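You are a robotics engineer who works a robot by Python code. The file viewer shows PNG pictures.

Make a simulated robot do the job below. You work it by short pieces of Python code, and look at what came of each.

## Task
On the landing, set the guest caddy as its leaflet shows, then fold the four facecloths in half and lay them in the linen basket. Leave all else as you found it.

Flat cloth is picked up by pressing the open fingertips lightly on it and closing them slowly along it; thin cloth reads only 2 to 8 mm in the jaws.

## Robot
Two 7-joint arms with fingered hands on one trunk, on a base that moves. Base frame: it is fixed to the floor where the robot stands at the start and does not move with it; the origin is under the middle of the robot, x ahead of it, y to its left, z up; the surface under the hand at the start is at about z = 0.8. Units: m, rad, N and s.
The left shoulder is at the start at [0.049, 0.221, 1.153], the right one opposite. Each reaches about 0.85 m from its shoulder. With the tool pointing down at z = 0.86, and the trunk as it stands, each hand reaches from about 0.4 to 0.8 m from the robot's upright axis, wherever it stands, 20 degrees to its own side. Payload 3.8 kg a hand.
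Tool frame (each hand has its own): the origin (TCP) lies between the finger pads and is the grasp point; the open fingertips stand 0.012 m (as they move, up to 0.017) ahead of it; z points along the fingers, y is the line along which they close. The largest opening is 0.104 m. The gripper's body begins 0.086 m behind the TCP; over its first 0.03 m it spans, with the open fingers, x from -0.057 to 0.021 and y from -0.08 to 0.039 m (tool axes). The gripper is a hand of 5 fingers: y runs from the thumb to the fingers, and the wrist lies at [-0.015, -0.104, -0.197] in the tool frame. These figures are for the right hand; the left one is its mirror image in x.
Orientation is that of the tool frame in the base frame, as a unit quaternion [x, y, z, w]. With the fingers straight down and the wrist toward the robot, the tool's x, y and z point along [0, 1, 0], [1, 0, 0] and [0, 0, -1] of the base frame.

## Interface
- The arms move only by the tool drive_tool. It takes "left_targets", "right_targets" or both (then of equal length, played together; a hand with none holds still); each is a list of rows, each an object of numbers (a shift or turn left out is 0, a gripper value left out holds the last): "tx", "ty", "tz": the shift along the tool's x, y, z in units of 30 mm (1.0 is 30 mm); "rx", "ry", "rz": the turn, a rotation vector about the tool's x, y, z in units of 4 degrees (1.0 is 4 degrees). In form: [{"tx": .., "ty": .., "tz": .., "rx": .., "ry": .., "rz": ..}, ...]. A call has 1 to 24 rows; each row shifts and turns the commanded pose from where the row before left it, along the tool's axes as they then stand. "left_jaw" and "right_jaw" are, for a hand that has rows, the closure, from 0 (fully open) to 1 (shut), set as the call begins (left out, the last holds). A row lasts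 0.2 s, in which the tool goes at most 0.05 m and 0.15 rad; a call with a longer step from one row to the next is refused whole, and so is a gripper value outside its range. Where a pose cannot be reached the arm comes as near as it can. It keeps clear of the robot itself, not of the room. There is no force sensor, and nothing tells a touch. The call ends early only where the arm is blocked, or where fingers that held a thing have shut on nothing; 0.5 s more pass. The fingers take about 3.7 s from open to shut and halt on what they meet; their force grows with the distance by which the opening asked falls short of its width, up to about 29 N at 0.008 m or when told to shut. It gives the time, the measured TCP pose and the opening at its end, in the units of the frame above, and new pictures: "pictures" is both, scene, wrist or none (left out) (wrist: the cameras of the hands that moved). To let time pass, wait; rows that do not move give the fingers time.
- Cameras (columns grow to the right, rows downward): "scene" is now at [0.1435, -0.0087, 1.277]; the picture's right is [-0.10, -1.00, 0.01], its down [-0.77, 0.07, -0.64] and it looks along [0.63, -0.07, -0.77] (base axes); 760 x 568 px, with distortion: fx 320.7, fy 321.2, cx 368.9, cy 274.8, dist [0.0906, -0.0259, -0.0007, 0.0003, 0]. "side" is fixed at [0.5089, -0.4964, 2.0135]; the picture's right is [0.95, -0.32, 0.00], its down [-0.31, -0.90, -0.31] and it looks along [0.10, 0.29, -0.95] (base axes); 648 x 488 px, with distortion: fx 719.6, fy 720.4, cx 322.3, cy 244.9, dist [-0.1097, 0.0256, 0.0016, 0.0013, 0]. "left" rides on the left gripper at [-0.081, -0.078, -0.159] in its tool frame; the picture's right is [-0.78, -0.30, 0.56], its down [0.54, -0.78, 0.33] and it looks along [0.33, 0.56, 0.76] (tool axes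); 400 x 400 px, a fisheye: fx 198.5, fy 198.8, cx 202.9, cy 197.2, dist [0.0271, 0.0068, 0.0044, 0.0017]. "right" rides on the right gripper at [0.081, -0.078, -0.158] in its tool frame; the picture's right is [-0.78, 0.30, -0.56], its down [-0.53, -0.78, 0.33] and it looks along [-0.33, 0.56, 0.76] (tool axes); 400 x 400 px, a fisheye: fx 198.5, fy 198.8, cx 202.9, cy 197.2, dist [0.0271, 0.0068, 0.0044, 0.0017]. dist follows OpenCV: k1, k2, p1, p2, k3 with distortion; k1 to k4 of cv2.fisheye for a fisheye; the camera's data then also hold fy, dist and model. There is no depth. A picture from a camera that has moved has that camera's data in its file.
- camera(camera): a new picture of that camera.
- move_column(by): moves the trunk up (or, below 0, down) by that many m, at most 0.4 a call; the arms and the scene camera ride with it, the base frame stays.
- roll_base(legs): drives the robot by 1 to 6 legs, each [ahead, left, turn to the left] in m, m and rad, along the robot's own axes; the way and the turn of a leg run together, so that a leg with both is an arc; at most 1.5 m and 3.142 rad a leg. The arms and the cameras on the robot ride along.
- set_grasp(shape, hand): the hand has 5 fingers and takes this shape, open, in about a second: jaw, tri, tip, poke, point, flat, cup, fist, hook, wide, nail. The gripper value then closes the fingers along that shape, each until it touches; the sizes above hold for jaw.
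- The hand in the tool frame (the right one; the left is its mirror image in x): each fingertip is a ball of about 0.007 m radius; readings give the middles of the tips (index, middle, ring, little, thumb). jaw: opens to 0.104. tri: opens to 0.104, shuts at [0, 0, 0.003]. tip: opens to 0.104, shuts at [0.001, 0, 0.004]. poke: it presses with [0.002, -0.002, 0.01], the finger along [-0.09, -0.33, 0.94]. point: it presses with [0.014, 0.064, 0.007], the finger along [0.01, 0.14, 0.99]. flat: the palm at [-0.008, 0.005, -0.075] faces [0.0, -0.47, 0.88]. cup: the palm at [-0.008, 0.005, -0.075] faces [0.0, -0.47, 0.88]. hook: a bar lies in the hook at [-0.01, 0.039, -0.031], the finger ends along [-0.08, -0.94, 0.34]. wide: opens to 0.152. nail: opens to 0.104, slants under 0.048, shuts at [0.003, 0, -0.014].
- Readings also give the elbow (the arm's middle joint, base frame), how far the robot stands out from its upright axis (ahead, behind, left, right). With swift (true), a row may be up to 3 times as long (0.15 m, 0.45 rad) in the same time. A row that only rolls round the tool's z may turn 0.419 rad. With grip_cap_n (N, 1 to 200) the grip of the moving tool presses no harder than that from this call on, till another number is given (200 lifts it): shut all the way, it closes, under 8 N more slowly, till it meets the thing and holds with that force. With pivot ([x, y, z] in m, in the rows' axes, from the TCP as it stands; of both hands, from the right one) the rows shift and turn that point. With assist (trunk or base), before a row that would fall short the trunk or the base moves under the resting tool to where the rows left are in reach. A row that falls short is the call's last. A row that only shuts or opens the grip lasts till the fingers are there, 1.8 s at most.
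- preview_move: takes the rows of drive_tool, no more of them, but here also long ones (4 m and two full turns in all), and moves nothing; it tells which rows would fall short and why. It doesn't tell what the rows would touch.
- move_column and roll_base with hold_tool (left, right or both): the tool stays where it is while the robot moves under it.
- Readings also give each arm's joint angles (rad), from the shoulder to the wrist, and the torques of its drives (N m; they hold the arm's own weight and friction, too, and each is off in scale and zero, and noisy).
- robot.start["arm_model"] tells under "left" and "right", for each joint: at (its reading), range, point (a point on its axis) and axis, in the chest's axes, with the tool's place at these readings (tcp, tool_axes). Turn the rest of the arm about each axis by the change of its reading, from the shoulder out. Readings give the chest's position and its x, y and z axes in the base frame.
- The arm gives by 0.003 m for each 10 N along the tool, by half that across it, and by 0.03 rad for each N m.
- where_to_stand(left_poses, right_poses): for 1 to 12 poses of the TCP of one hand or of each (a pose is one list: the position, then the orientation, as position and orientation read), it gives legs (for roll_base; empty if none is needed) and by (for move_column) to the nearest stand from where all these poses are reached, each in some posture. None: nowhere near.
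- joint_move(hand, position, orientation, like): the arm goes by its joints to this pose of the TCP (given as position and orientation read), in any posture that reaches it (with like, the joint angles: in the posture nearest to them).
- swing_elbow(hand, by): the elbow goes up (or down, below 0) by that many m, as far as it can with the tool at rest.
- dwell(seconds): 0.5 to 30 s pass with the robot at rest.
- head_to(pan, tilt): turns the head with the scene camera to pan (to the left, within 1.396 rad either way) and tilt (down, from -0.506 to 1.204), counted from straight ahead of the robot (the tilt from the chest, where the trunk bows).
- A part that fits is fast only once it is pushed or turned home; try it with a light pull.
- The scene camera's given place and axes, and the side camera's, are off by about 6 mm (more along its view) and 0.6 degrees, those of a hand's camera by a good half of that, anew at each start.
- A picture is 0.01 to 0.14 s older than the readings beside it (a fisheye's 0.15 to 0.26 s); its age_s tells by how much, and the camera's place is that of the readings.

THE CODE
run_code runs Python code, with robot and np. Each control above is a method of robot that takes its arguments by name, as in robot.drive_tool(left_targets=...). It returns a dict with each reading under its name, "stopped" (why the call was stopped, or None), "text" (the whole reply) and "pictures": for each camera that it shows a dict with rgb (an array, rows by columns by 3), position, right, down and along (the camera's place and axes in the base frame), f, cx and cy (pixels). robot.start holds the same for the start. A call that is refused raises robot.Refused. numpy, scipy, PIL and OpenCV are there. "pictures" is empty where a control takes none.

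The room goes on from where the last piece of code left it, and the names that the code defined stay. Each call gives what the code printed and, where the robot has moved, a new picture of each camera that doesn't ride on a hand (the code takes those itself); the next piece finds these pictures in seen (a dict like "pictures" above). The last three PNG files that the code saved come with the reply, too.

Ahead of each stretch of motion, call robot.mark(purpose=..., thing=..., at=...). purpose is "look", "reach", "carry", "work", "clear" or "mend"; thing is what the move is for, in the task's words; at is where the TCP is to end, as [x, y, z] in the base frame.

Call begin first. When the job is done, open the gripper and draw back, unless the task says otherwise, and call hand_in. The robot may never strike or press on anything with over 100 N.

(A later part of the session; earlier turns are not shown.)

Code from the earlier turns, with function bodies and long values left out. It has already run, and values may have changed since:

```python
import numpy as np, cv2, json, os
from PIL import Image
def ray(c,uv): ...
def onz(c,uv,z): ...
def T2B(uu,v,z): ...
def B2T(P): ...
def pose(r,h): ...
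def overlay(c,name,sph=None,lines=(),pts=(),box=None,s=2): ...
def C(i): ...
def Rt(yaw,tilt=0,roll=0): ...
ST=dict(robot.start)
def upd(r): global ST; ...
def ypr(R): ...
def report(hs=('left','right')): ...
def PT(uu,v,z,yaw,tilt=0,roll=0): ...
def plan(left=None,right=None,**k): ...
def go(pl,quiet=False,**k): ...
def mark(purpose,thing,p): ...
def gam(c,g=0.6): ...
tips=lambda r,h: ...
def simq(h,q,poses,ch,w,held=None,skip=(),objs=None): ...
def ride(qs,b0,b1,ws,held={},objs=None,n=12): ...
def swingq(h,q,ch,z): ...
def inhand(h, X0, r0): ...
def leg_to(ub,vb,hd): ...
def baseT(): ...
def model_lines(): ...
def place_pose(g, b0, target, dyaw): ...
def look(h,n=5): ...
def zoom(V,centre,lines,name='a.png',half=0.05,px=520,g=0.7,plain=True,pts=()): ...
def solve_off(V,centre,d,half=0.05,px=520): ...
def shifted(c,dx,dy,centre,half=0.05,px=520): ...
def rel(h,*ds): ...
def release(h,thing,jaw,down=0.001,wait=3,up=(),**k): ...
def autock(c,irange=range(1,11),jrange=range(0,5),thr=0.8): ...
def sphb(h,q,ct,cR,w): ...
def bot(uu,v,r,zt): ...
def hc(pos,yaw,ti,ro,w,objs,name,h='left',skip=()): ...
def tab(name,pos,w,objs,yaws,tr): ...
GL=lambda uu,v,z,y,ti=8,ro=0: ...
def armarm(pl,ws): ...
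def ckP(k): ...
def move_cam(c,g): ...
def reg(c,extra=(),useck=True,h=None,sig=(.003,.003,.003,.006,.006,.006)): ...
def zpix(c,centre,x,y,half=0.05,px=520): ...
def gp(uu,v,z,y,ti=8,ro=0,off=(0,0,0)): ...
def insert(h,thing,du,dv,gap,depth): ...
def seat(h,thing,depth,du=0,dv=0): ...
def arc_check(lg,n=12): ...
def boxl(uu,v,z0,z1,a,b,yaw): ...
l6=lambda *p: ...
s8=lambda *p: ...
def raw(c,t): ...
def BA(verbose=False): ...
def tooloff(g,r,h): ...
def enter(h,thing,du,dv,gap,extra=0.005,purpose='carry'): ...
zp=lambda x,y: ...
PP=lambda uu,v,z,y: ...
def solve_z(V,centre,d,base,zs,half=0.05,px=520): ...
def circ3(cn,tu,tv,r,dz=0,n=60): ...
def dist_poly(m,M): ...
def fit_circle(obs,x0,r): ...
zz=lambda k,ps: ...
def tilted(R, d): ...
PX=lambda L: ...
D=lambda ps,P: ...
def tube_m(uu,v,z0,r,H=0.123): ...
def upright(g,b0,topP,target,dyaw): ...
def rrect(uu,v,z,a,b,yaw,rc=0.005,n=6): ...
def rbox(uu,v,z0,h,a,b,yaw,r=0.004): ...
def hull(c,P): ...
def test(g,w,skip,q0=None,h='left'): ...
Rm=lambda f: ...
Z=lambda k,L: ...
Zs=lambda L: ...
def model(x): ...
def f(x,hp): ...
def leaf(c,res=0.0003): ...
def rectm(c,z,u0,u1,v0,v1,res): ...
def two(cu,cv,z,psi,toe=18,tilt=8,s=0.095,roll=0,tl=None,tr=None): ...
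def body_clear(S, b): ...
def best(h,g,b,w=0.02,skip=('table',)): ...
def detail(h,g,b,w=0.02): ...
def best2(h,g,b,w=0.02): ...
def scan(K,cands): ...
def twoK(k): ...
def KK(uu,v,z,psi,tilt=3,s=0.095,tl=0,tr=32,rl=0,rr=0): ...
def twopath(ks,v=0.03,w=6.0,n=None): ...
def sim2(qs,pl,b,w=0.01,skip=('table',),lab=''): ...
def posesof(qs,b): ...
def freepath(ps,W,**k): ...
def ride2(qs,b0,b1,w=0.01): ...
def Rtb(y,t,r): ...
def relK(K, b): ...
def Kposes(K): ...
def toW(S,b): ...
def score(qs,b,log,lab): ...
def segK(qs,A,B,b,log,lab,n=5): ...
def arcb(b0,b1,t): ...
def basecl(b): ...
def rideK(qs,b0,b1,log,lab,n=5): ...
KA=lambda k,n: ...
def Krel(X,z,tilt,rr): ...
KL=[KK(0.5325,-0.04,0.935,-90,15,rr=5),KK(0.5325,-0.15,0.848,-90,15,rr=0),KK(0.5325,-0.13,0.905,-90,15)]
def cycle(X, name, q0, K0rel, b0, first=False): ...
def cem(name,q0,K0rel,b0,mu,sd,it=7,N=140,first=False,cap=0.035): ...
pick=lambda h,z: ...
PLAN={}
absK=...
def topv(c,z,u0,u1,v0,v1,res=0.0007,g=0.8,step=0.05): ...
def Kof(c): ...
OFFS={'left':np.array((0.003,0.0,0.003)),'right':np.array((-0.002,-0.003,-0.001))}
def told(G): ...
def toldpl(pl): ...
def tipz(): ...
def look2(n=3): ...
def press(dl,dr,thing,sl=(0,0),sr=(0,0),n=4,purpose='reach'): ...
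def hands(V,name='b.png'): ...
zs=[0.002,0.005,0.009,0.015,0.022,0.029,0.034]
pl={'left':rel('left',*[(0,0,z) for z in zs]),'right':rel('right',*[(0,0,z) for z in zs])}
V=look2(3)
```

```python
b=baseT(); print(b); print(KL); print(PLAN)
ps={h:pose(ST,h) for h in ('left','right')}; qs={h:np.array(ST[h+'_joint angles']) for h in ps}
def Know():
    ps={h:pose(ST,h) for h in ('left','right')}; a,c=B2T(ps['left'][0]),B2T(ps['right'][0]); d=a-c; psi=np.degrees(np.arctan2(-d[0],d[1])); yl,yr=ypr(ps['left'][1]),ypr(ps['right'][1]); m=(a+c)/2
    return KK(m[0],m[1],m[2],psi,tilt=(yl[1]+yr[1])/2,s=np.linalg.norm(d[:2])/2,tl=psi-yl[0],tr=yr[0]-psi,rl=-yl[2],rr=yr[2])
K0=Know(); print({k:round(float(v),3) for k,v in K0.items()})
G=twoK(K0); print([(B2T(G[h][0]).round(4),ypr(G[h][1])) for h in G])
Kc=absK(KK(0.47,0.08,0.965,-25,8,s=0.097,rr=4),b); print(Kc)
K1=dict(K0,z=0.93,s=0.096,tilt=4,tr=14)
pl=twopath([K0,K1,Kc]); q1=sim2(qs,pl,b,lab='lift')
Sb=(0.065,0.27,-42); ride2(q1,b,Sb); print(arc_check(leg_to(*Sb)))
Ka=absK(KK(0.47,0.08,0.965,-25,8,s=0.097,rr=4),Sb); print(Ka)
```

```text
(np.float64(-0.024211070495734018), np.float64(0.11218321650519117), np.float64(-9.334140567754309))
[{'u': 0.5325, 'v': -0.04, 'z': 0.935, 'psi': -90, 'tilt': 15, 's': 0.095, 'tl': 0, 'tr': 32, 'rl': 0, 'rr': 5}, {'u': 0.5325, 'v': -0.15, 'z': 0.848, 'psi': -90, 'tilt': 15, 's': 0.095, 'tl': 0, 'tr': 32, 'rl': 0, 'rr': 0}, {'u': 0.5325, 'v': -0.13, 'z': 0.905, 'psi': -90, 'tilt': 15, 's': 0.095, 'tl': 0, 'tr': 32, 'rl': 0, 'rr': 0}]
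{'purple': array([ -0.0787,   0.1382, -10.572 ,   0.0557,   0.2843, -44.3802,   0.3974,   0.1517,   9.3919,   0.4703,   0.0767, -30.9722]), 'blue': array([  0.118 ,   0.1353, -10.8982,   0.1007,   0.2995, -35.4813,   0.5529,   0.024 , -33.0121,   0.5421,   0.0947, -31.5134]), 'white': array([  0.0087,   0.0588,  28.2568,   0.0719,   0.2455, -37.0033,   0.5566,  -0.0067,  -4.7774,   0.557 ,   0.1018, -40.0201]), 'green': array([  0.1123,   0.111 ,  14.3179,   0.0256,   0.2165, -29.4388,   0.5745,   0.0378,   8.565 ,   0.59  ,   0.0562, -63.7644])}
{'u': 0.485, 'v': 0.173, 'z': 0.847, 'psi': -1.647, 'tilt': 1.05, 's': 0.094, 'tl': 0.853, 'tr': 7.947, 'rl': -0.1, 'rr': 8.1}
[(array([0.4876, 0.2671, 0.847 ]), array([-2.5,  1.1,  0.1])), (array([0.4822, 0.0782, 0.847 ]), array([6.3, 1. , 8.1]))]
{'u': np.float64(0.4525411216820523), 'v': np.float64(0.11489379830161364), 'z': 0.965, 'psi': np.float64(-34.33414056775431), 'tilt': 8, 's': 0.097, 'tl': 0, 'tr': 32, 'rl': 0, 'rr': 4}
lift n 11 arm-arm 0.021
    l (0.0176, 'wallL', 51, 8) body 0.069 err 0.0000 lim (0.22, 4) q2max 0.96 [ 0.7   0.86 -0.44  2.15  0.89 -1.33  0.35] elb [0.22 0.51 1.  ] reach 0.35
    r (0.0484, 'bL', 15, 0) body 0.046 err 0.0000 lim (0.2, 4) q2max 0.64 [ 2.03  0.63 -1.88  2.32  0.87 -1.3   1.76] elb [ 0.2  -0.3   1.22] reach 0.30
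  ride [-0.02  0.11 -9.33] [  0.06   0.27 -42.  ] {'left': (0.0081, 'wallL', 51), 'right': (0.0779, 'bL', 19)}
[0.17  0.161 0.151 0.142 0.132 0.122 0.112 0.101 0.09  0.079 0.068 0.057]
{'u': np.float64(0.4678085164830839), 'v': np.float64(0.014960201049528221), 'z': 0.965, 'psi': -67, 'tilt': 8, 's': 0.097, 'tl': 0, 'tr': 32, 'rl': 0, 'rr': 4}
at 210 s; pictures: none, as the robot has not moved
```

```python
OFFS['right']=np.array([-0.002,-0.003,-0.0035])
def Know():
    ps={h:pose(ST,h) for h in ('left','right')}; a,c=B2T(ps['left'][0])+OFFS['left'],B2T(ps['right'][0])+OFFS['right']; d=a-c; psi=np.degrees(np.arctan2(-d[0],d[1])); yl,yr=ypr(ps['left'][1]),ypr(ps['right'][1]); m=(a+c)/2
    return {k:float(v) for k,v in KK(m[0],m[1],m[2],psi,tilt=(yl[1]+yr[1])/2,s=np.linalg.norm(d[:2])/2,tl=psi-yl[0],tr=yr[0]-psi,rl=-yl[2],rr=yr[2]).items()}
def qnow(): return {h:np.array(ST[h+'_joint angles']) for h in ('left','right')}
K0=Know(); print({k:round(v,3) for k,v in K0.items()})
for kc,Sb in [(KK(0.47,0.06,0.965,-22,8,s=0.098,rr=4),(0.065,0.27,-42)),(KK(0.48,0.06,0.965,-22,8,s=0.098,rr=4),(0.055,0.245,-42)),(KK(0.48,0.06,0.965,-22,8,s=0.098,rr=4),(0.06,0.25,-46))]:
    print('=====',Sb)
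    Kc=absK(kc,b); K1=dict(K0,z=0.925,s=0.097,tilt=4,tr=14)
    q1=sim2(qnow(),twopath([K0,K1,Kc]),b,lab='lift'); ride2(q1,b,Sb); print(arc_check(leg_to(*Sb)).min())
    Ka=absK(kc,Sb)
    q2=sim2(q1,twopath([Ka,dict(KL[0],z=0.985,v=-0.04,s=0.098),dict(KL[0],s=0.098),dict(KL[1],s=0.098)]),Sb,lab='lay')
```

```text
{'u': 0.485, 'v': 0.171, 'z': 0.847, 'psi': -3.112, 'tilt': 1.05, 's': 0.096, 'tl': -0.612, 'tr': 9.412, 'rl': -0.1, 'rr': 8.1}
===== (0.065, 0.27, -42)
lift n 10 arm-arm 0.024
    l (0.0197, 'wallL', 51, 6) body 0.067 err 0.0000 lim (0.23, 4) q2max 0.95 [ 0.73  0.82 -0.49  2.18  0.8  -1.39  0.45] elb [0.23 0.5  0.99] reach 0.34
    r (0.0456, 'bL', 15, 0) body 0.046 err 0.0000 lim (0.16, 4) q2max 0.75 [ 2.04  0.75 -1.9   2.35  0.86 -1.22  1.66] elb [ 0.18 -0.33  1.22] reach 0.29
  ride [-0.02  0.11 -9.33] [  0.06   0.27 -42.  ] {'left': (0.0203, 'wallL', 51), 'right': (0.0774, 'bL', 19)}
0.057
lay n 13 arm-arm 0.068
    l (0.0108, 'bF', 16, 12) body 0.038 err 0.0000 lim (0.41, 4) q2max 0.80 [ 1.06  0.26 -0.65  0.95  1.16 -0.9  -0.66] elb [0.47 0.28 1.  ] reach 0.58
    r (0.0042, 'bN', 11, 12) body 0.038 err 0.0000 lim (0.19, 4) q2max 0.70 [ 1.84  0.41 -2.13  1.84  0.62 -1.34  2.05] elb [ 0.1  -0.18  1.17] reach 0.42
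===== (0.055, 0.245, -42)
lift n 10 arm-arm 0.024
    l (0.0199, 'wallL', 51, 6) body 0.066 err 0.0000 lim (0.23, 4) q2max 0.95 [ 0.75  0.8  -0.5   2.14  0.8  -1.38  0.43] elb [0.24 0.5  0.99] reach 0.35
    r (0.0456, 'bL', 15, 0) body 0.046 err 0.0000 lim (0.19, 4) q2max 0.74 [ 2.03  0.74 -1.9   2.32  0.86 -1.2   1.64] elb [ 0.18 -0.33  1.22] reach 0.30
  ride [-0.02  0.11 -9.33] [  0.06   0.24 -42.  ] {'left': (0.0277, 'wallL', 51), 'right': (0.0774, 'bL', 19)}
0.067
lay n 13 arm-arm 0.068
    l (0.0108, 'bF', 16, 12) body 0.042 err 0.0000 lim (0.44, 4) q2max 0.80 [ 1.02  0.33 -0.62  1.03  1.19 -0.93 -0.67] elb [0.47 0.28 0.99] reach 0.57
    r (0.0042, 'bN', 11, 12) body 0.033 err 0.0000 lim (0.22, 4) q2max 0.68 [ 1.83  0.33 -2.12  1.82  0.66 -1.38  2.08] elb [ 0.11 -0.2   1.17] reach 0.43
===== (0.06, 0.25, -46)
lift n 10 arm-arm 0.024
    l (0.0199, 'wallL', 51, 6) body 0.066 err 0.0000 lim (0.23, 4) q2max 0.95 [ 0.75  0.8  -0.5   2.14  0.8  -1.38  0.43] elb [0.24 0.5  0.99] reach 0.35
    r (0.0456, 'bL', 15, 0) body 0.046 err 0.0000 lim (0.19, 4) q2max 0.74 [ 2.03  0.74 -1.9   2.32  0.86 -1.2   1.64] elb [ 0.18 -0.33  1.22] reach 0.30
  ride [-0.02  0.11 -9.33] [  0.06   0.25 -46.  ] {'left': (0.0289, 'wallL', 51), 'right': (0.0774, 'bL', 19)}
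0.064
lay n 13 arm-arm 0.068
    l (0.0108, 'bF', 16, 12) body 0.047 err 0.0000 lim (0.43, 4) q2max 0.82 [ 0.95  0.42 -0.59  1.14  1.17 -0.93 -0.6 ] elb [0.48 0.29 0.98] reach 0.55
    r (0.0042, 'bN', 11, 12) body 0.029 err 0.0000 lim (0.22, 4) q2max 0.66 [ 1.83  0.26 -2.11  1.77  0.66 -1.34  2.05] elb [ 0.1  -0.18  1.17] reach 0.44
at 210 s; pictures: none, as the robot has not moved
```

```python
kc=KK(0.48,0.06,0.965,-22,8,s=0.098,rr=4); Kc=absK(kc,b); K1=dict(K0,z=0.925,s=0.097,tilt=4,tr=14)
pl=toldpl(twopath([K0,K1,Kc],v=0.022,w=4))
mark('work','purple facecloth',pl['left'][-1][0]); go(pl); tipz()
V=look2(3)
Image.fromarray(np.hstack([cv2.resize(gam(V[k],0.7)['rgb'].astype(np.uint8) if isinstance(gam(V[k],0.7),dict) else gam(V[k],0.7),(800,800)) for k in ('left','right')])).save('b.png')
```

```text
left uvz [0.5072 0.1767 0.9614] yaw,tilt,roll [-31.4   7.8  -0.1] w 0.001 q [0.731, 0.796, -0.496, 2.161, 0.785, -1.388, 0.442] elbow [0.236 0.496 0.99 ]
right uvz [0.41   0.0127 0.9685] yaw,tilt,roll [0.6 7.8 4. ] w 0.0036 q [2.047, 0.742, -1.901, 2.323, 0.88, -1.199, 1.639] elbow [ 0.185 -0.323  1.222]
stopped None t 213.0 base [-0.0481, 0.1042, 0.057] chest [-0.0345, 0.1068, 1.1579] [0.9892, 0.0569, -0.1348]
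left [[0.5041, 0.1736, 0.9585], [0.5101, 0.1863, 0.9578], [0.494, 0.1832, 0.9559]] [10.22, 3.5, 5.8, 3.35, -0.26, 0.75, 0.06]
right [[0.4084, 0.0216, 0.9674], [0.4289, 0.0028, 0.9672], [0.4131, 0.0103, 0.9698]] [9.5, -0.54, 9.22, -1.79, -0.69, 0.0, 0.03]
at 214 s; pictures: scene, side, b.png
```

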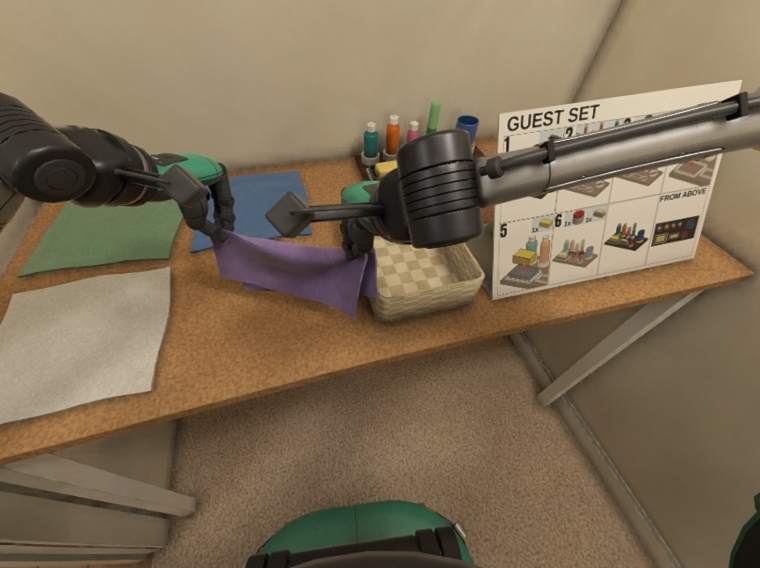

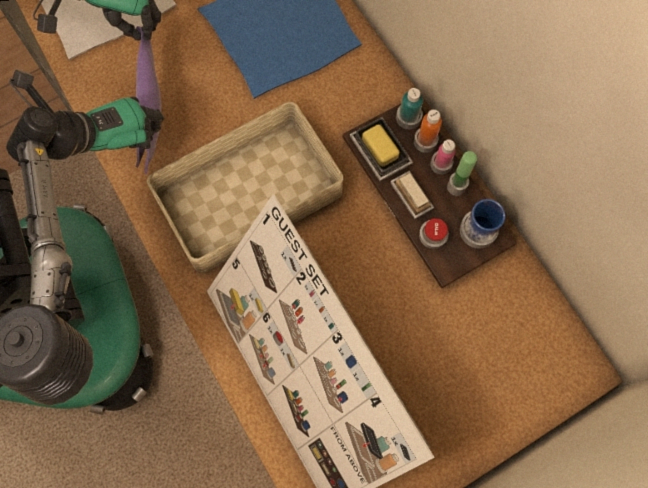

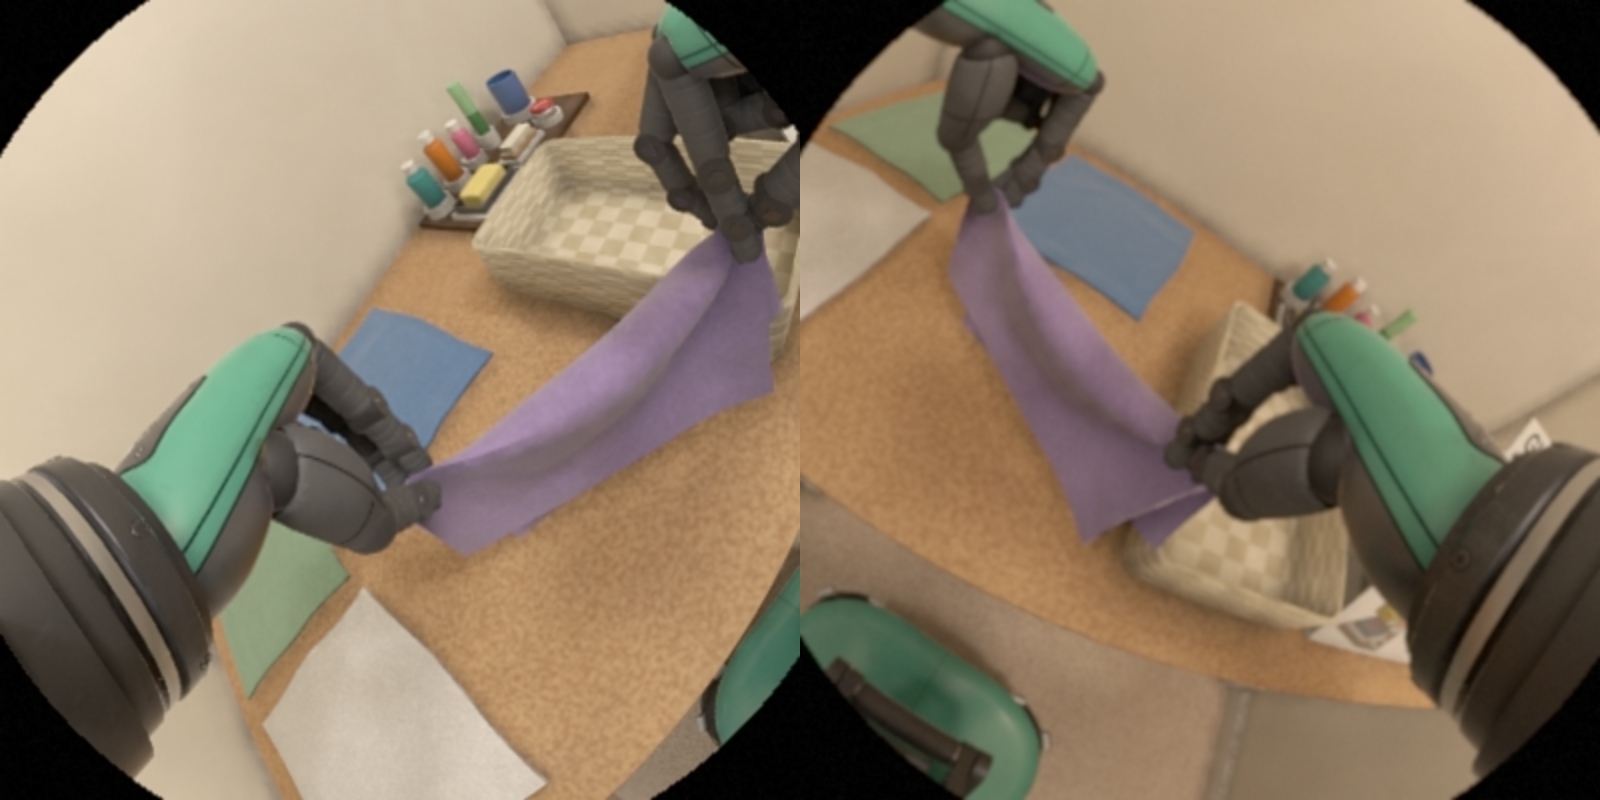

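```python
def tri_(obs):
    A=np.zeros((3,3)); bb=np.zeros(3); L=[]
    for k,(x,y) in obs.items():
        c=V[k]; d=ray(c,(x,y)); d=np.ravel(d); d=d/np.linalg.norm(d); o=np.array(c['position']); M=np.eye(3)-np.outer(d,d); A+=M; bb+=M@o; L.append((M,o))
    P=np.linalg.solve(A,bb); return B2T(P).round(4),[round(float(np.linalg.norm(M@(P-o)))*1000,1) for M,o in L]
print('nearL',tri_({'left':(234,276.5),'right':(75,137.5),'scene':(220,277)}))
print('nearR',tri_({'left':(386,195),'right':(145,271.5),'scene':(357,317)}))
print('farL',tri_({'left':(260,267.5),'right':(82.5,160),'scene':(245,290)}))
print('farR',tri_({'right':(179,274),'scene':(378,297)}))
Image.fromarray(overlay(gam(V['scene'],0.7),None,box=(190,200,410,340),s=6)).save('a.png')
Image.fromarray(overlay(gam(V['side'],0.7),None,box=(90,0,220,200),s=5)).save('b.png')
```

```text
nearL (array([0.5028, 0.2139, 0.8674]), [1.8, 2.3, 2.5])
nearR (array([0.3813, 0.0189, 0.8496]), [3.7, 3.6, 1.4])
farL (array([0.4894, 0.1849, 0.8425]), [1.3, 4.1, 3.2])
farR (array([ 0.3951, -0.0208,  0.8717]), [0.9, 0.9])
at 214 s; pictures: a.png, b.png
```

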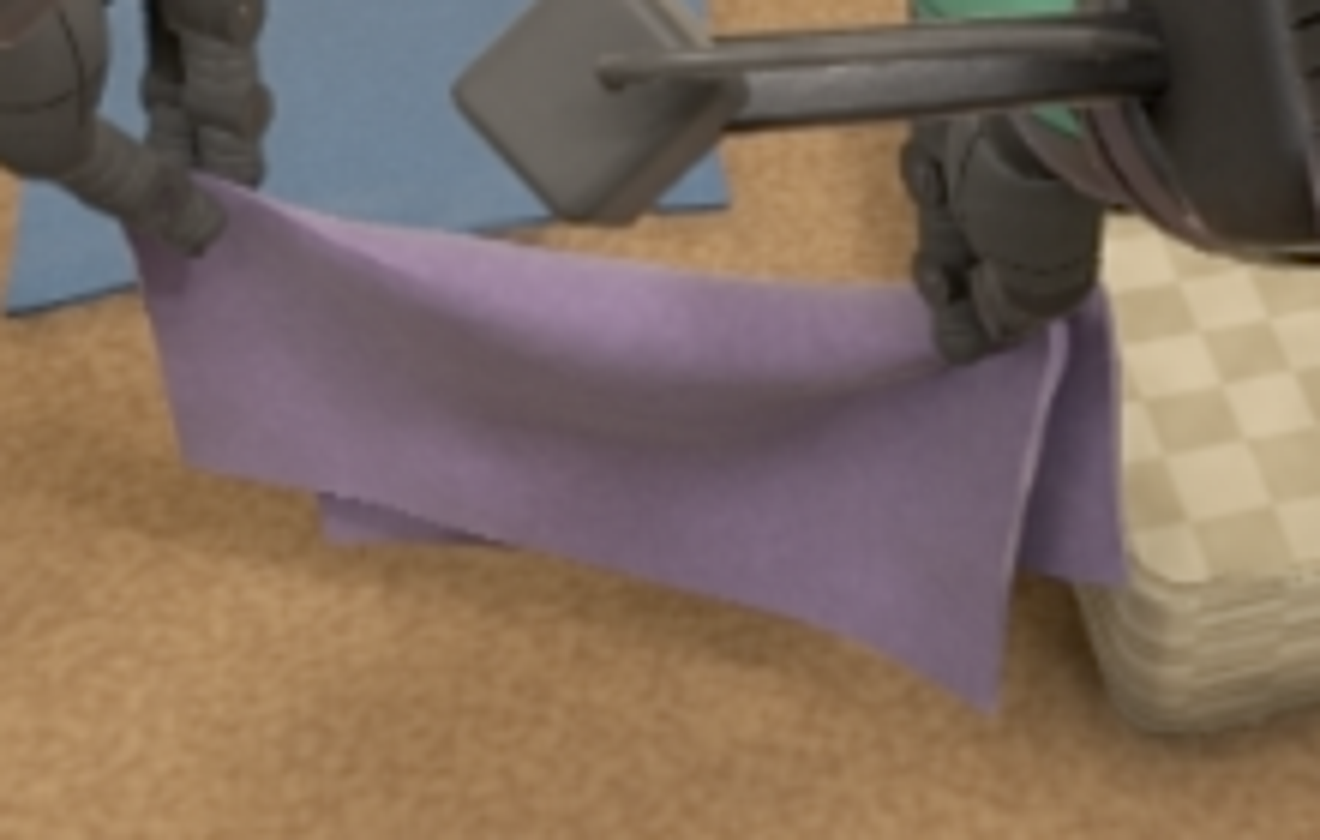

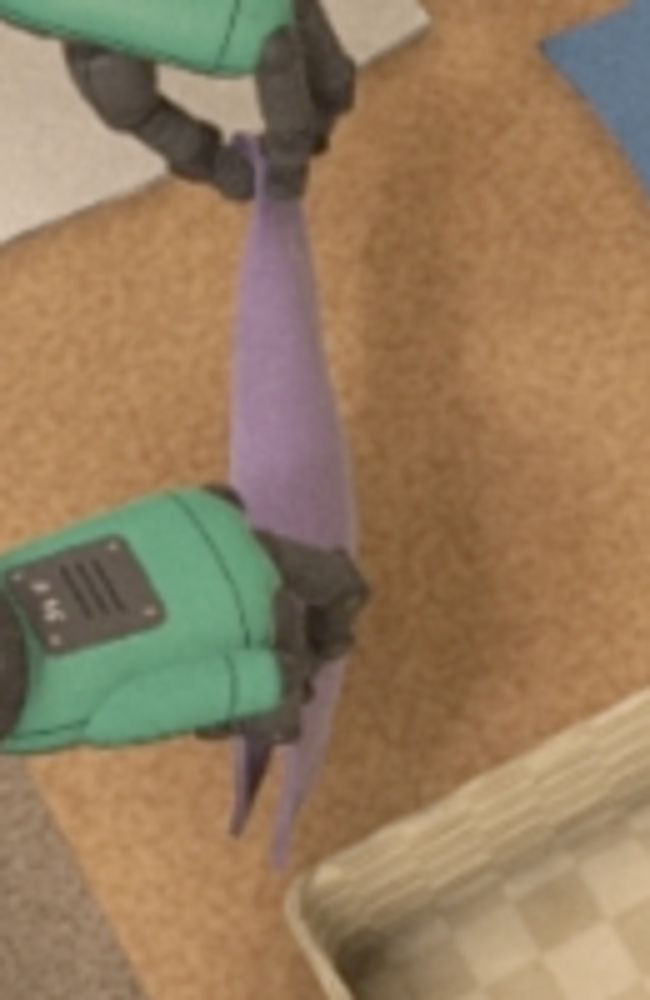

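```python
K0=Know(); print({k:round(v,3) for k,v in K0.items()})
KA=KK(0.415,0.150,0.948,-12,5,s=0.0975,tl=0,tr=20,rr=7)
KB=KK(0.445,0.165,0.905,-6,4,s=0.097,tl=0,tr=12,rr=8)
KC=KK(0.530,0.170,0.830,-4,3,s=0.0965,tl=0,tr=10,rr=8)
KD=KK(0.545,0.170,0.823,-4,2,s=0.0965,tl=0,tr=10,rr=8)
pl=twopath([K0,KA,KB,KC,KD],v=0.018,w=4)
q1=sim2(qnow(),pl,b,lab='lay table')
for g in list(zip(pl['left'],pl['right']))[::2]: print(B2T(g[0][0]).round(3),B2T(g[1][0]).round(3))
```

```text
{'u': 0.459, 'v': 0.093, 'z': 0.965, 'psi': -31.438, 'tilt': 7.8, 's': 0.098, 'tl': -0.038, 'tr': 32.038, 'rl': 0.1, 'rr': 4.0}
lay table n 18 arm-arm 0.026
    l (0.0206, 'wallL', 51, 2) body 0.066 err 0.0000 lim (0.04, 4) q2max 1.04 [ 0.52  0.8  -0.52  1.92  0.45 -1.27  0.74] elb [0.2  0.5  0.97] reach 0.41
    r (0.0335, 'bL', 17, 17) body 0.040 err 0.0000 lim (0.17, 4) q2max 0.74 [ 1.72  0.33 -1.99  1.56  0.87 -0.76  1.44] elb [ 0.26 -0.23  1.14] reach 0.48
[0.5   0.184 0.965] [0.404 0.014 0.965]
[0.463 0.215 0.961] [0.392 0.032 0.961]
[0.441 0.238 0.953] [0.392 0.049 0.953]
[0.436 0.252 0.939] [0.403 0.06  0.939]
[0.451 0.261 0.91 ] [0.43  0.068 0.91 ]
[0.471 0.263 0.886] [0.453 0.071 0.886]
[0.494 0.265 0.862] [0.479 0.072 0.862]
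[0.521 0.266 0.84 ] [0.507 0.074 0.84 ]
[0.547 0.266 0.825] [0.533 0.074 0.825]
at 214 s; pictures: none, as the robot has not moved
```

```python
KA=KK(0.437,0.145,0.948,-14,5,s=0.0975,tl=0,tr=21,rr=7)
KB=KK(0.465,0.162,0.905,-7,4,s=0.097,tl=0,tr=13,rr=8)
KC=KK(0.548,0.168,0.830,-4,3,s=0.0965,tl=0,tr=10,rr=8)
KD=KK(0.562,0.168,0.823,-4,2,s=0.0965,tl=0,tr=10,rr=8)
pl=twopath([K0,KA,KB,KC,KD],v=0.018,w=4)
q1=sim2(qnow(),pl,b,lab='lay table')
pl=toldpl(pl); mark('mend','purple facecloth',pl['right'][-1][0]); go(pl); tipz()
V=look2(3); hands(V,'b.png')
Image.fromarray(np.hstack([topv(V['side'],0.81,0.36,0.66,0.0,0.34,res=0.0005),topv(V['scene'],0.81,0.36,0.66,0.0,0.34,res=0.0005)])).save('a.png')
```

```text
lay table n 17 arm-arm 0.026
    l (0.0203, 'wallL', 51, 2) body 0.065 err 0.0000 lim (0.13, 4) q2max 0.99 [ 0.57  0.77 -0.54  1.85  0.46 -1.26  0.71] elb [0.21 0.49 0.96] reach 0.42
    r (0.0315, 'bL', 17, 16) body 0.038 err 0.0000 lim (0.19, 4) q2max 0.74 [ 1.71  0.3  -1.98  1.48  0.92 -0.74  1.37] elb [ 0.26 -0.22  1.14] reach 0.50
left uvz [0.5656 0.2642 0.8209] yaw,tilt,roll [-4.1  2.   0.3] w 0.001 q [0.56, 0.775, -0.545, 1.871, 0.447, -1.265, 0.721] elbow [0.207 0.496 0.963]
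right uvz [0.5574 0.0747 0.8278] yaw,tilt,roll [6.  2.1 8.1] w 0.0036 q [1.714, 0.307, -1.97, 1.494, 0.923, -0.747, 1.374] elbow [ 0.265 -0.22   1.143]
stopped None t 217.5 base [-0.0481, 0.1042, 0.057] chest [-0.0346, 0.1067, 1.1573] [0.9892, 0.0569, -0.1351]
left [[0.564, 0.26, 0.8181], [0.5636, 0.2741, 0.8177], [0.5488, 0.2634, 0.8168]] [10.77, 5.26, 5.7, 3.98, -0.64, 0.67, 0.12]
right [[0.5547, 0.0835, 0.8275], [0.5769, 0.067, 0.824], [0.5598, 0.0729, 0.8278]] [13.22, -0.88, 10.63, -1.49, -0.58, 0.17, 0.1]
at 218 s; pictures: scene, side, b.png, a.png
```

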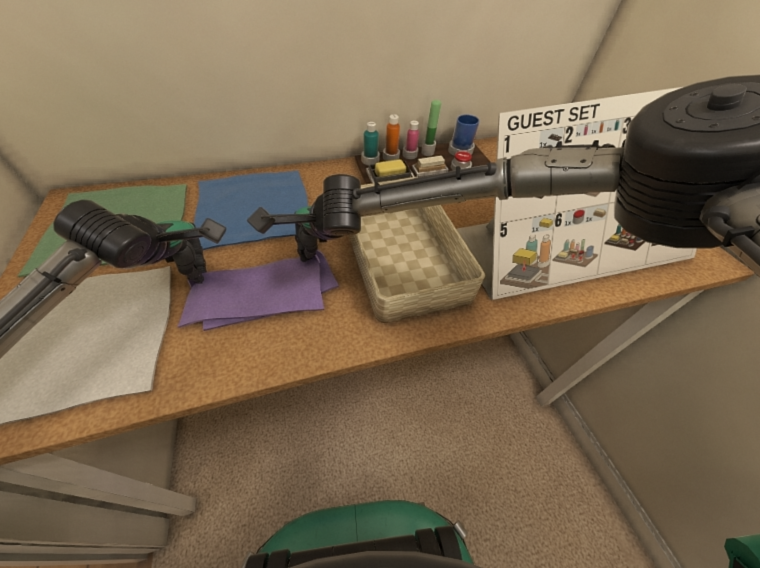

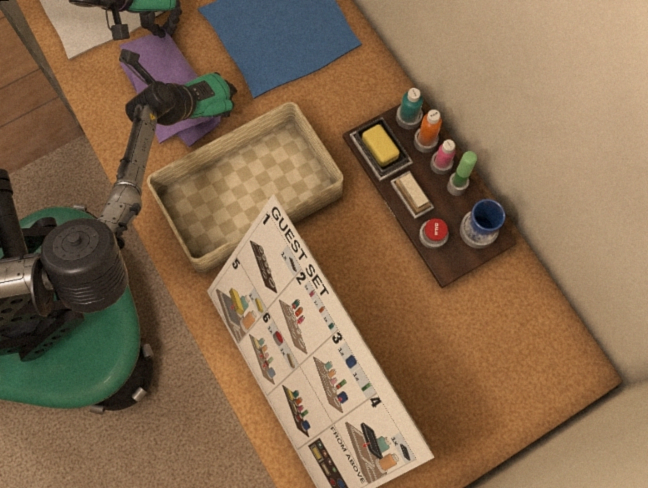

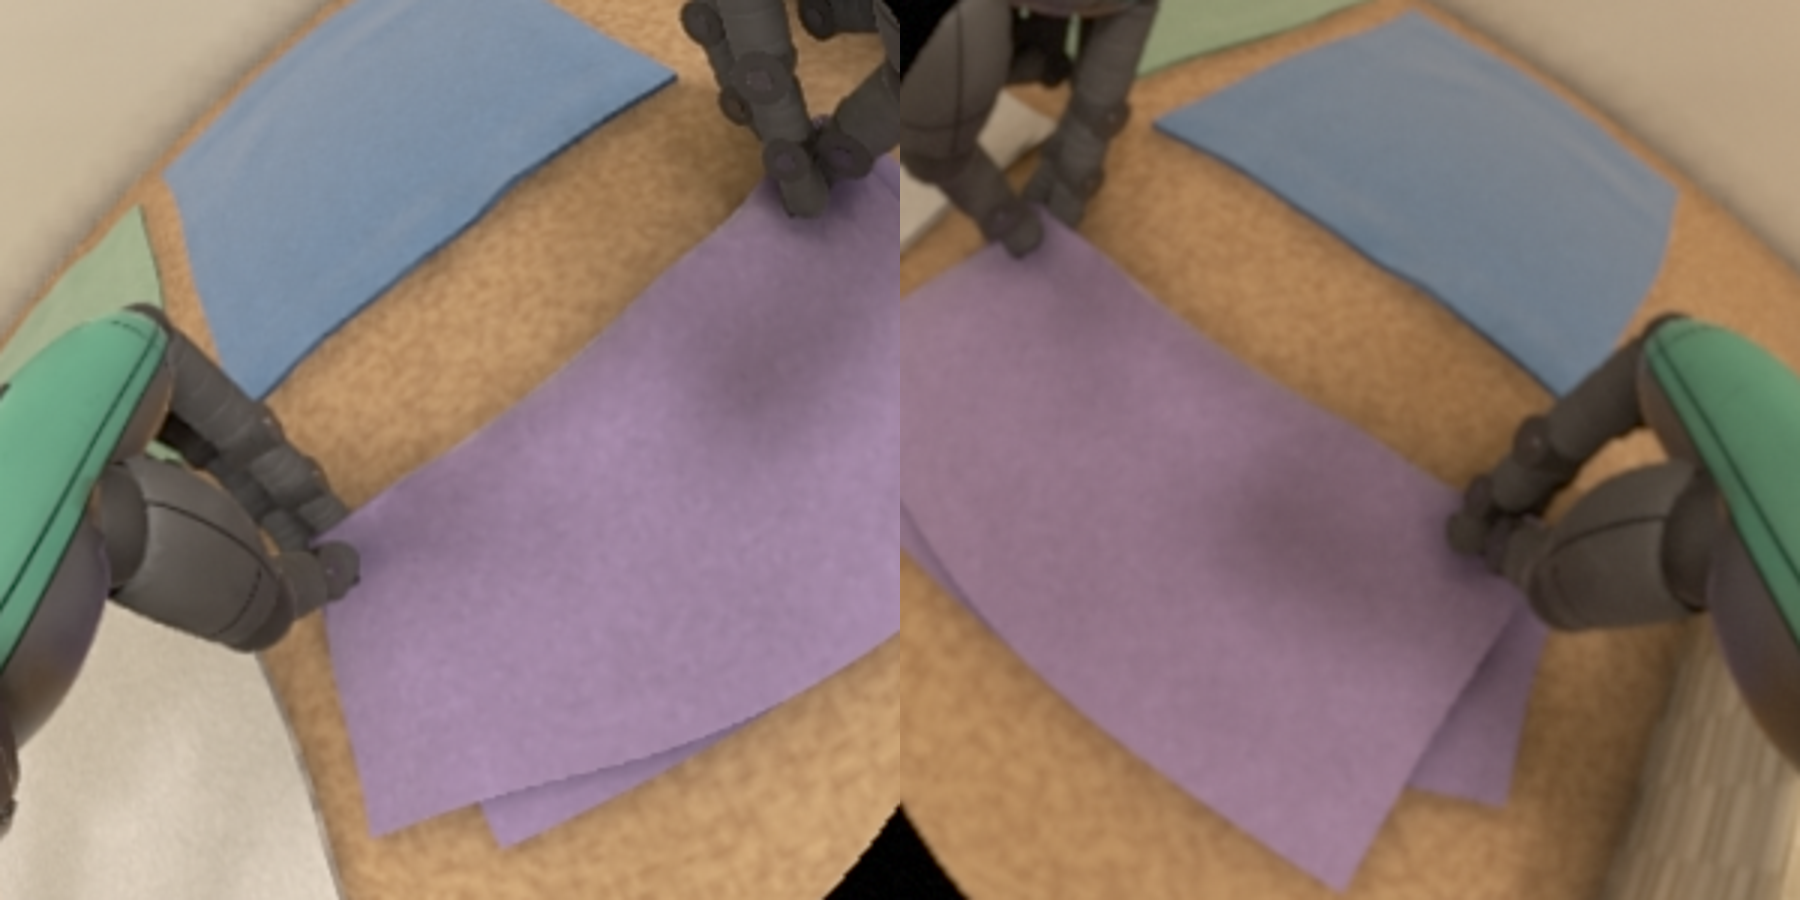

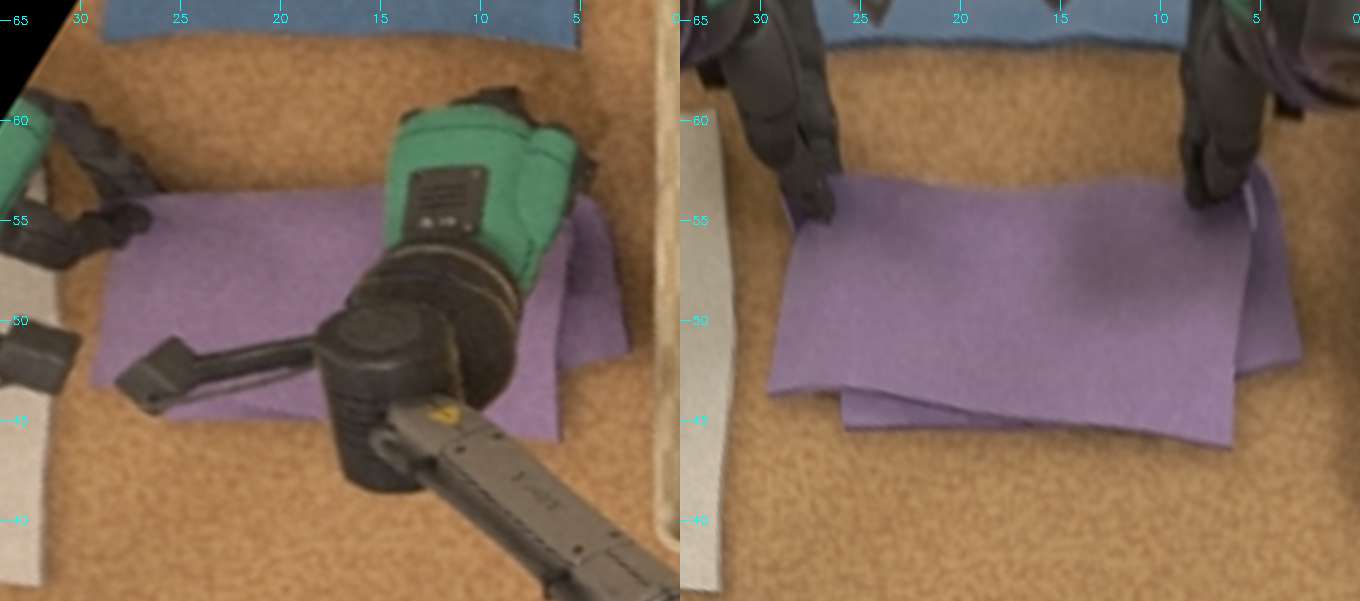

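```python
pL,RL=pose(ST,'left'); pR,RR=pose(ST,'right')
tgtR=PT(0.549,0.0775,0.842,4,1,4); tgtL=(pL,Rt(-4.1,2,-4))
pl=plan(left=[tgtL],right=[PT(0.557,0.075,0.829,6,2,8),PT(0.554,0.076,0.838,5,1.5,6),tgtR],n=8)
pl={'left':[(pL,RL)]*2+pl['left'],'right':[(pR,RR)]*2+pl['right']}
q1=sim2(qnow(),pl,b,w=0.045)
mark('mend','purple facecloth',tgtR[0]); go(pl,right_jaw=0.56); tipz()
V=look2(3); hands(V,'b.png')
Image.fromarray(np.hstack([topv(V['side'],0.81,0.36,0.66,0.0,0.34,res=0.0005),topv(V['scene'],0.81,0.36,0.66,0.0,0.34,res=0.0005)])).save('a.png')
```

```text
n 10 arm-arm 0.020
    l (0.0446, 'wallL', 51, 8) body 0.065 err 0.0000 lim (0.65, 4) q2max 0.79 [ 0.53  0.79 -0.5   1.86  0.51 -1.2   0.71] elb [0.2  0.5  0.96] reach 0.42
    r (0.0352, 'bL', 17, 0) body 0.036 err 0.0000 lim (0.6, 3) q2max 0.30 [ 1.76  0.26 -1.97  1.5   0.96 -0.86  1.38] elb [ 0.27 -0.21  1.16] reach 0.49
left uvz [0.566  0.2645 0.8204] yaw,tilt,roll [-4.3  2.2 -4.1] w 0.001 q [0.522, 0.794, -0.499, 1.871, 0.511, -1.199, 0.721] elbow [0.2   0.502 0.963]
right uvz [0.5487 0.0774 0.8414] yaw,tilt,roll [4.1 1.2 3.8] w 0.0459 q [1.754, 0.274, -1.965, 1.527, 0.942, -0.873, 1.391] elbow [ 0.269 -0.212  1.154]
stopped None t 220.7 base [-0.0481, 0.1042, 0.057] chest [-0.0343, 0.1068, 1.1573] [0.9892, 0.0568, -0.1354]
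left [[0.5644, 0.2601, 0.818], [0.564, 0.2741, 0.8164], [0.5492, 0.2635, 0.8164]] [10.35, 6.1, 6.0, 3.73, -0.31, 0.62, 0.05]
right [[0.5783, 0.0884, 0.8387], [0.5792, 0.0707, 0.8372], [0.5172, 0.0756, 0.8379]] [13.79, -0.78, 10.26, -1.79, -0.5, 0.14, 0.04]
at 221 s; pictures: scene, side, b.png, a.png
```

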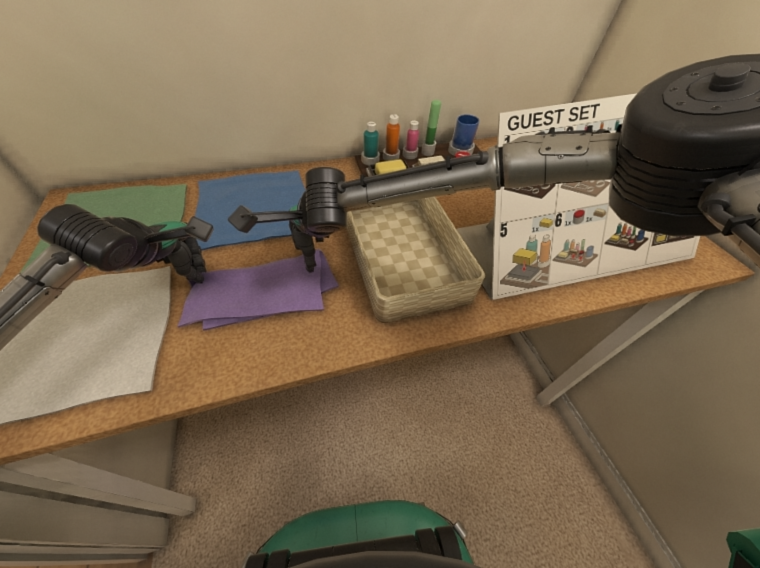

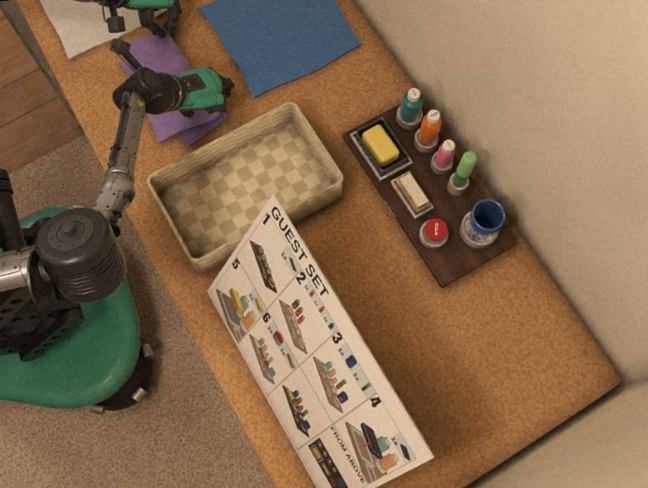

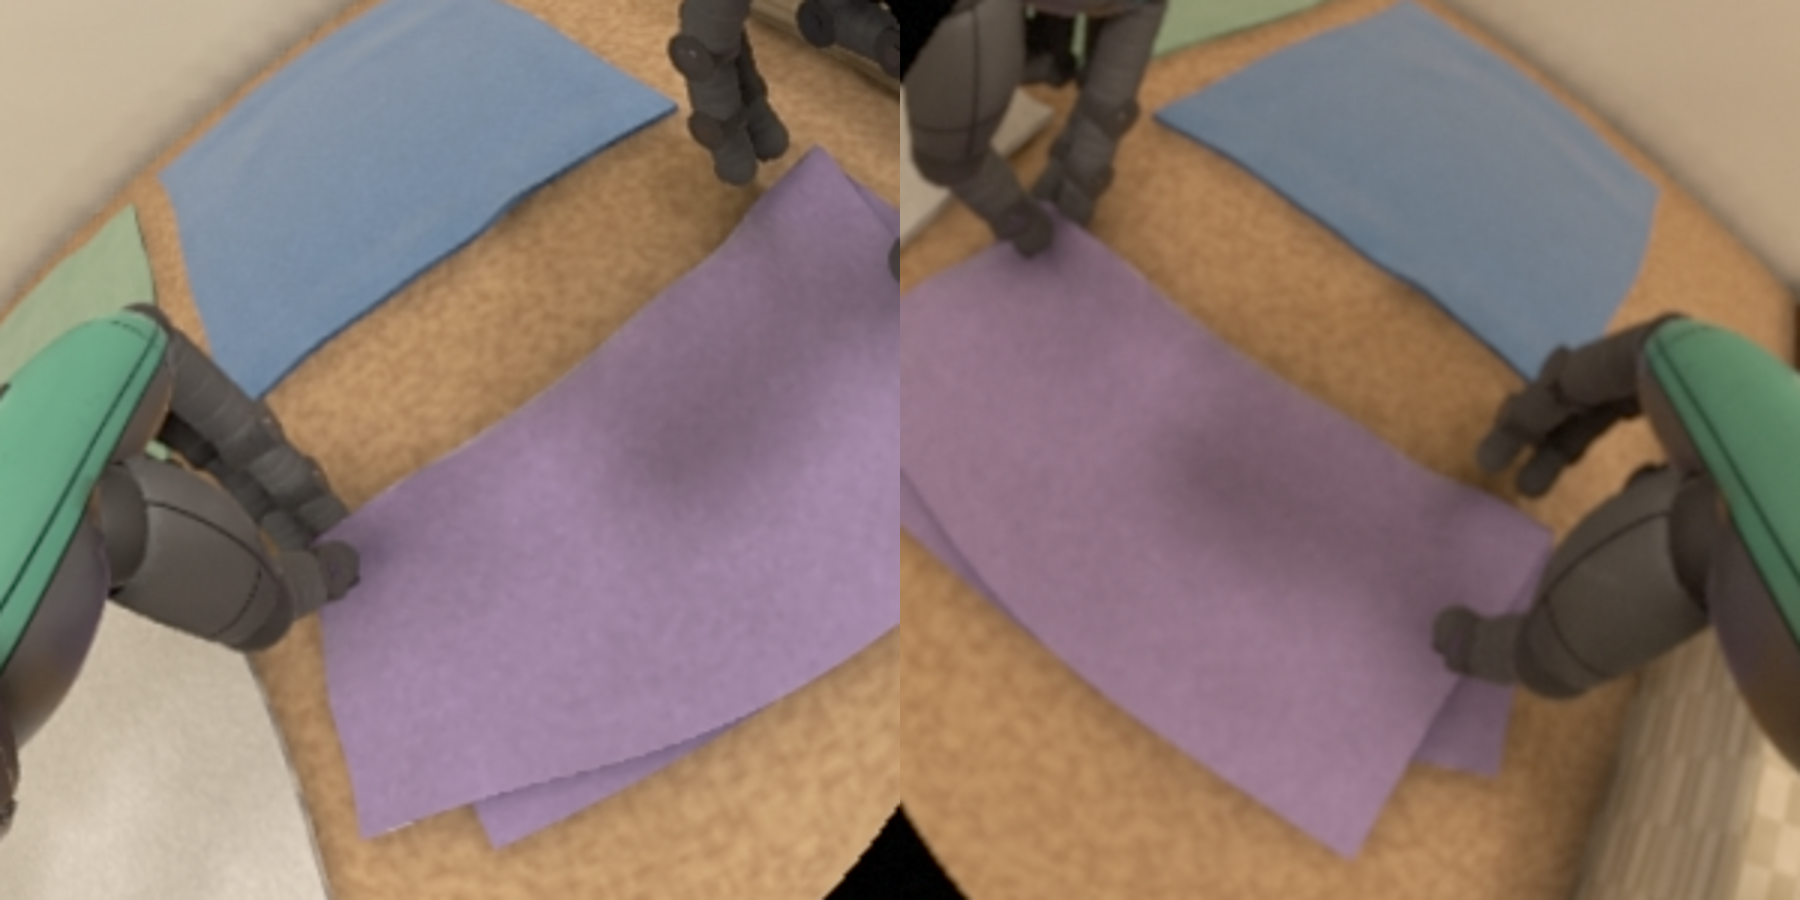

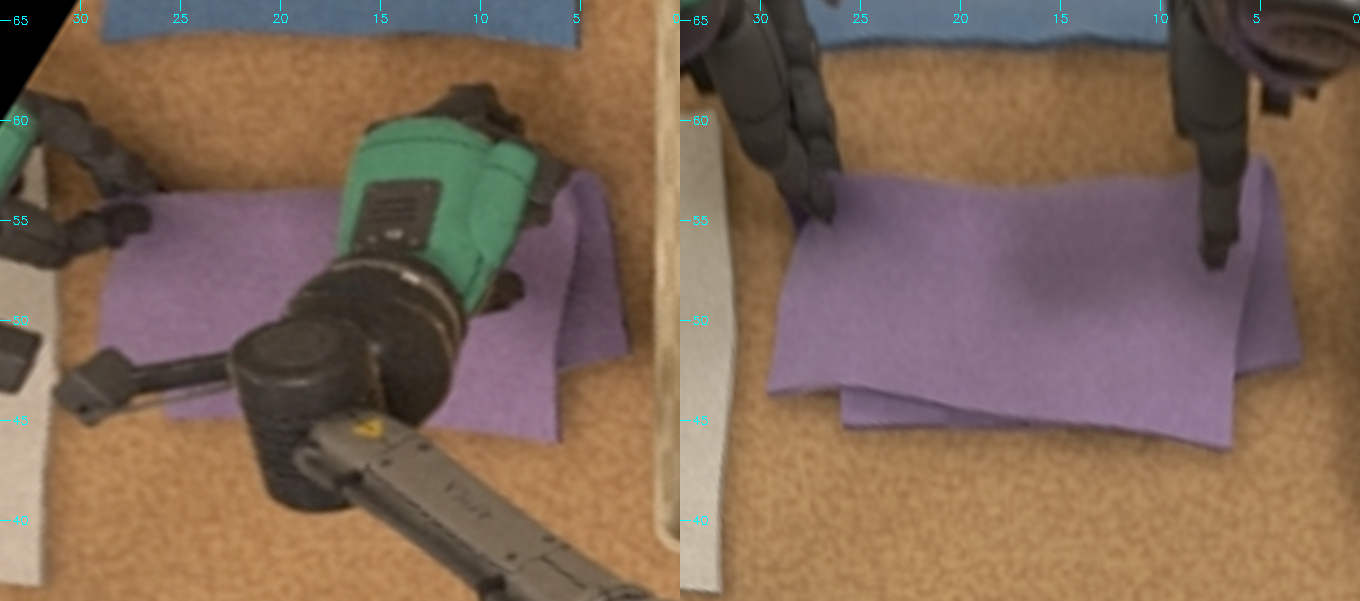

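```python
def lp(x,y): return (100+x/3,60+y/3)
def rp(x,y): return ((x-900)/3,50+y/3)
print('crease end',tri_({'left':lp(818,148),'right':rp(1552,535)}))
print('middle tip',tri_({'left':lp(770,142),'right':rp(1533,480)}), B2T(tips(ST,'right'))[1])
print('index tip',tri_({'left':lp(736,165),'right':rp(1495,456)}), B2T(tips(ST,'right'))[0])
print('topR',B2T(onz(V['right'],rp(1352,858),0.807)),'botR',B2T(onz(V['right'],rp(1497,776),0.807)))
print('topL',B2T(onz(V['left'],lp(363,838),0.807)),'botL',B2T(onz(V['left'],lp(497,847),0.807)))
for z in (0.815,0.82,0.825): print(z,[B2T(onz(V['right'],rp(*p),z)).round(3)[:2] for p in [(1470,488),(1415,465),(1552,535)]])
```

```text
crease end (array([0.5694, 0.0506, 0.8234]), [2.9, 2.9])
middle tip (array([0.5752, 0.0715, 0.8361]), [3.4, 3.4]) [0.5792 0.0707 0.8372]
index tip (array([0.576 , 0.0872, 0.8348]), [2.7, 2.7]) [0.5783 0.0884 0.8387]
topR [0.4414 0.0644 0.807 ] botR [0.4863 0.0273 0.807 ]
topL [0.4667 0.2977 0.807 ] botL [0.4497 0.2598 0.807 ]
0.815 [array([0.575, 0.084]), array([0.57 , 0.106]), array([0.578, 0.045])]
0.82 [array([0.572, 0.085]), array([0.567, 0.107]), array([0.575, 0.048])]
0.825 [array([0.569, 0.087]), array([0.564, 0.108]), array([0.572, 0.05 ])]
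at 221 s; pictures: none, as the robot has not moved
```

```python
pl={'right':rel('right',(0.001,0,-0.007),(0.002,0,-0.014),(0.002,0,-0.019),(0.002,0,-0.0207))}
mark('mend','purple facecloth',pl['right'][-1][0]); go(pl,quiet=True)
print(B2T(pose(ST,'right')[0]).round(4),'err',(B2T(pose(ST,'right')[0]-pl['right'][-1][0])*1000).round(1)); tipz()
V=look2(3); hands(V,'b.png')
```

```text
[0.5511 0.0777 0.822 ] err [0.4 0.4 1.3]
left [[0.5641, 0.2603, 0.8183], [0.5637, 0.2743, 0.8167], [0.5489, 0.2636, 0.8167]] [10.38, 5.4, 5.77, 3.57, -0.41, 0.58, 0.08]
right [[0.5807, 0.0888, 0.8193], [0.5817, 0.0711, 0.8178], [0.5196, 0.076, 0.8185]] [12.53, -0.64, 8.73, -1.73, -0.41, 0.01, -0.02]
at 222 s; pictures: scene, side, b.png
```

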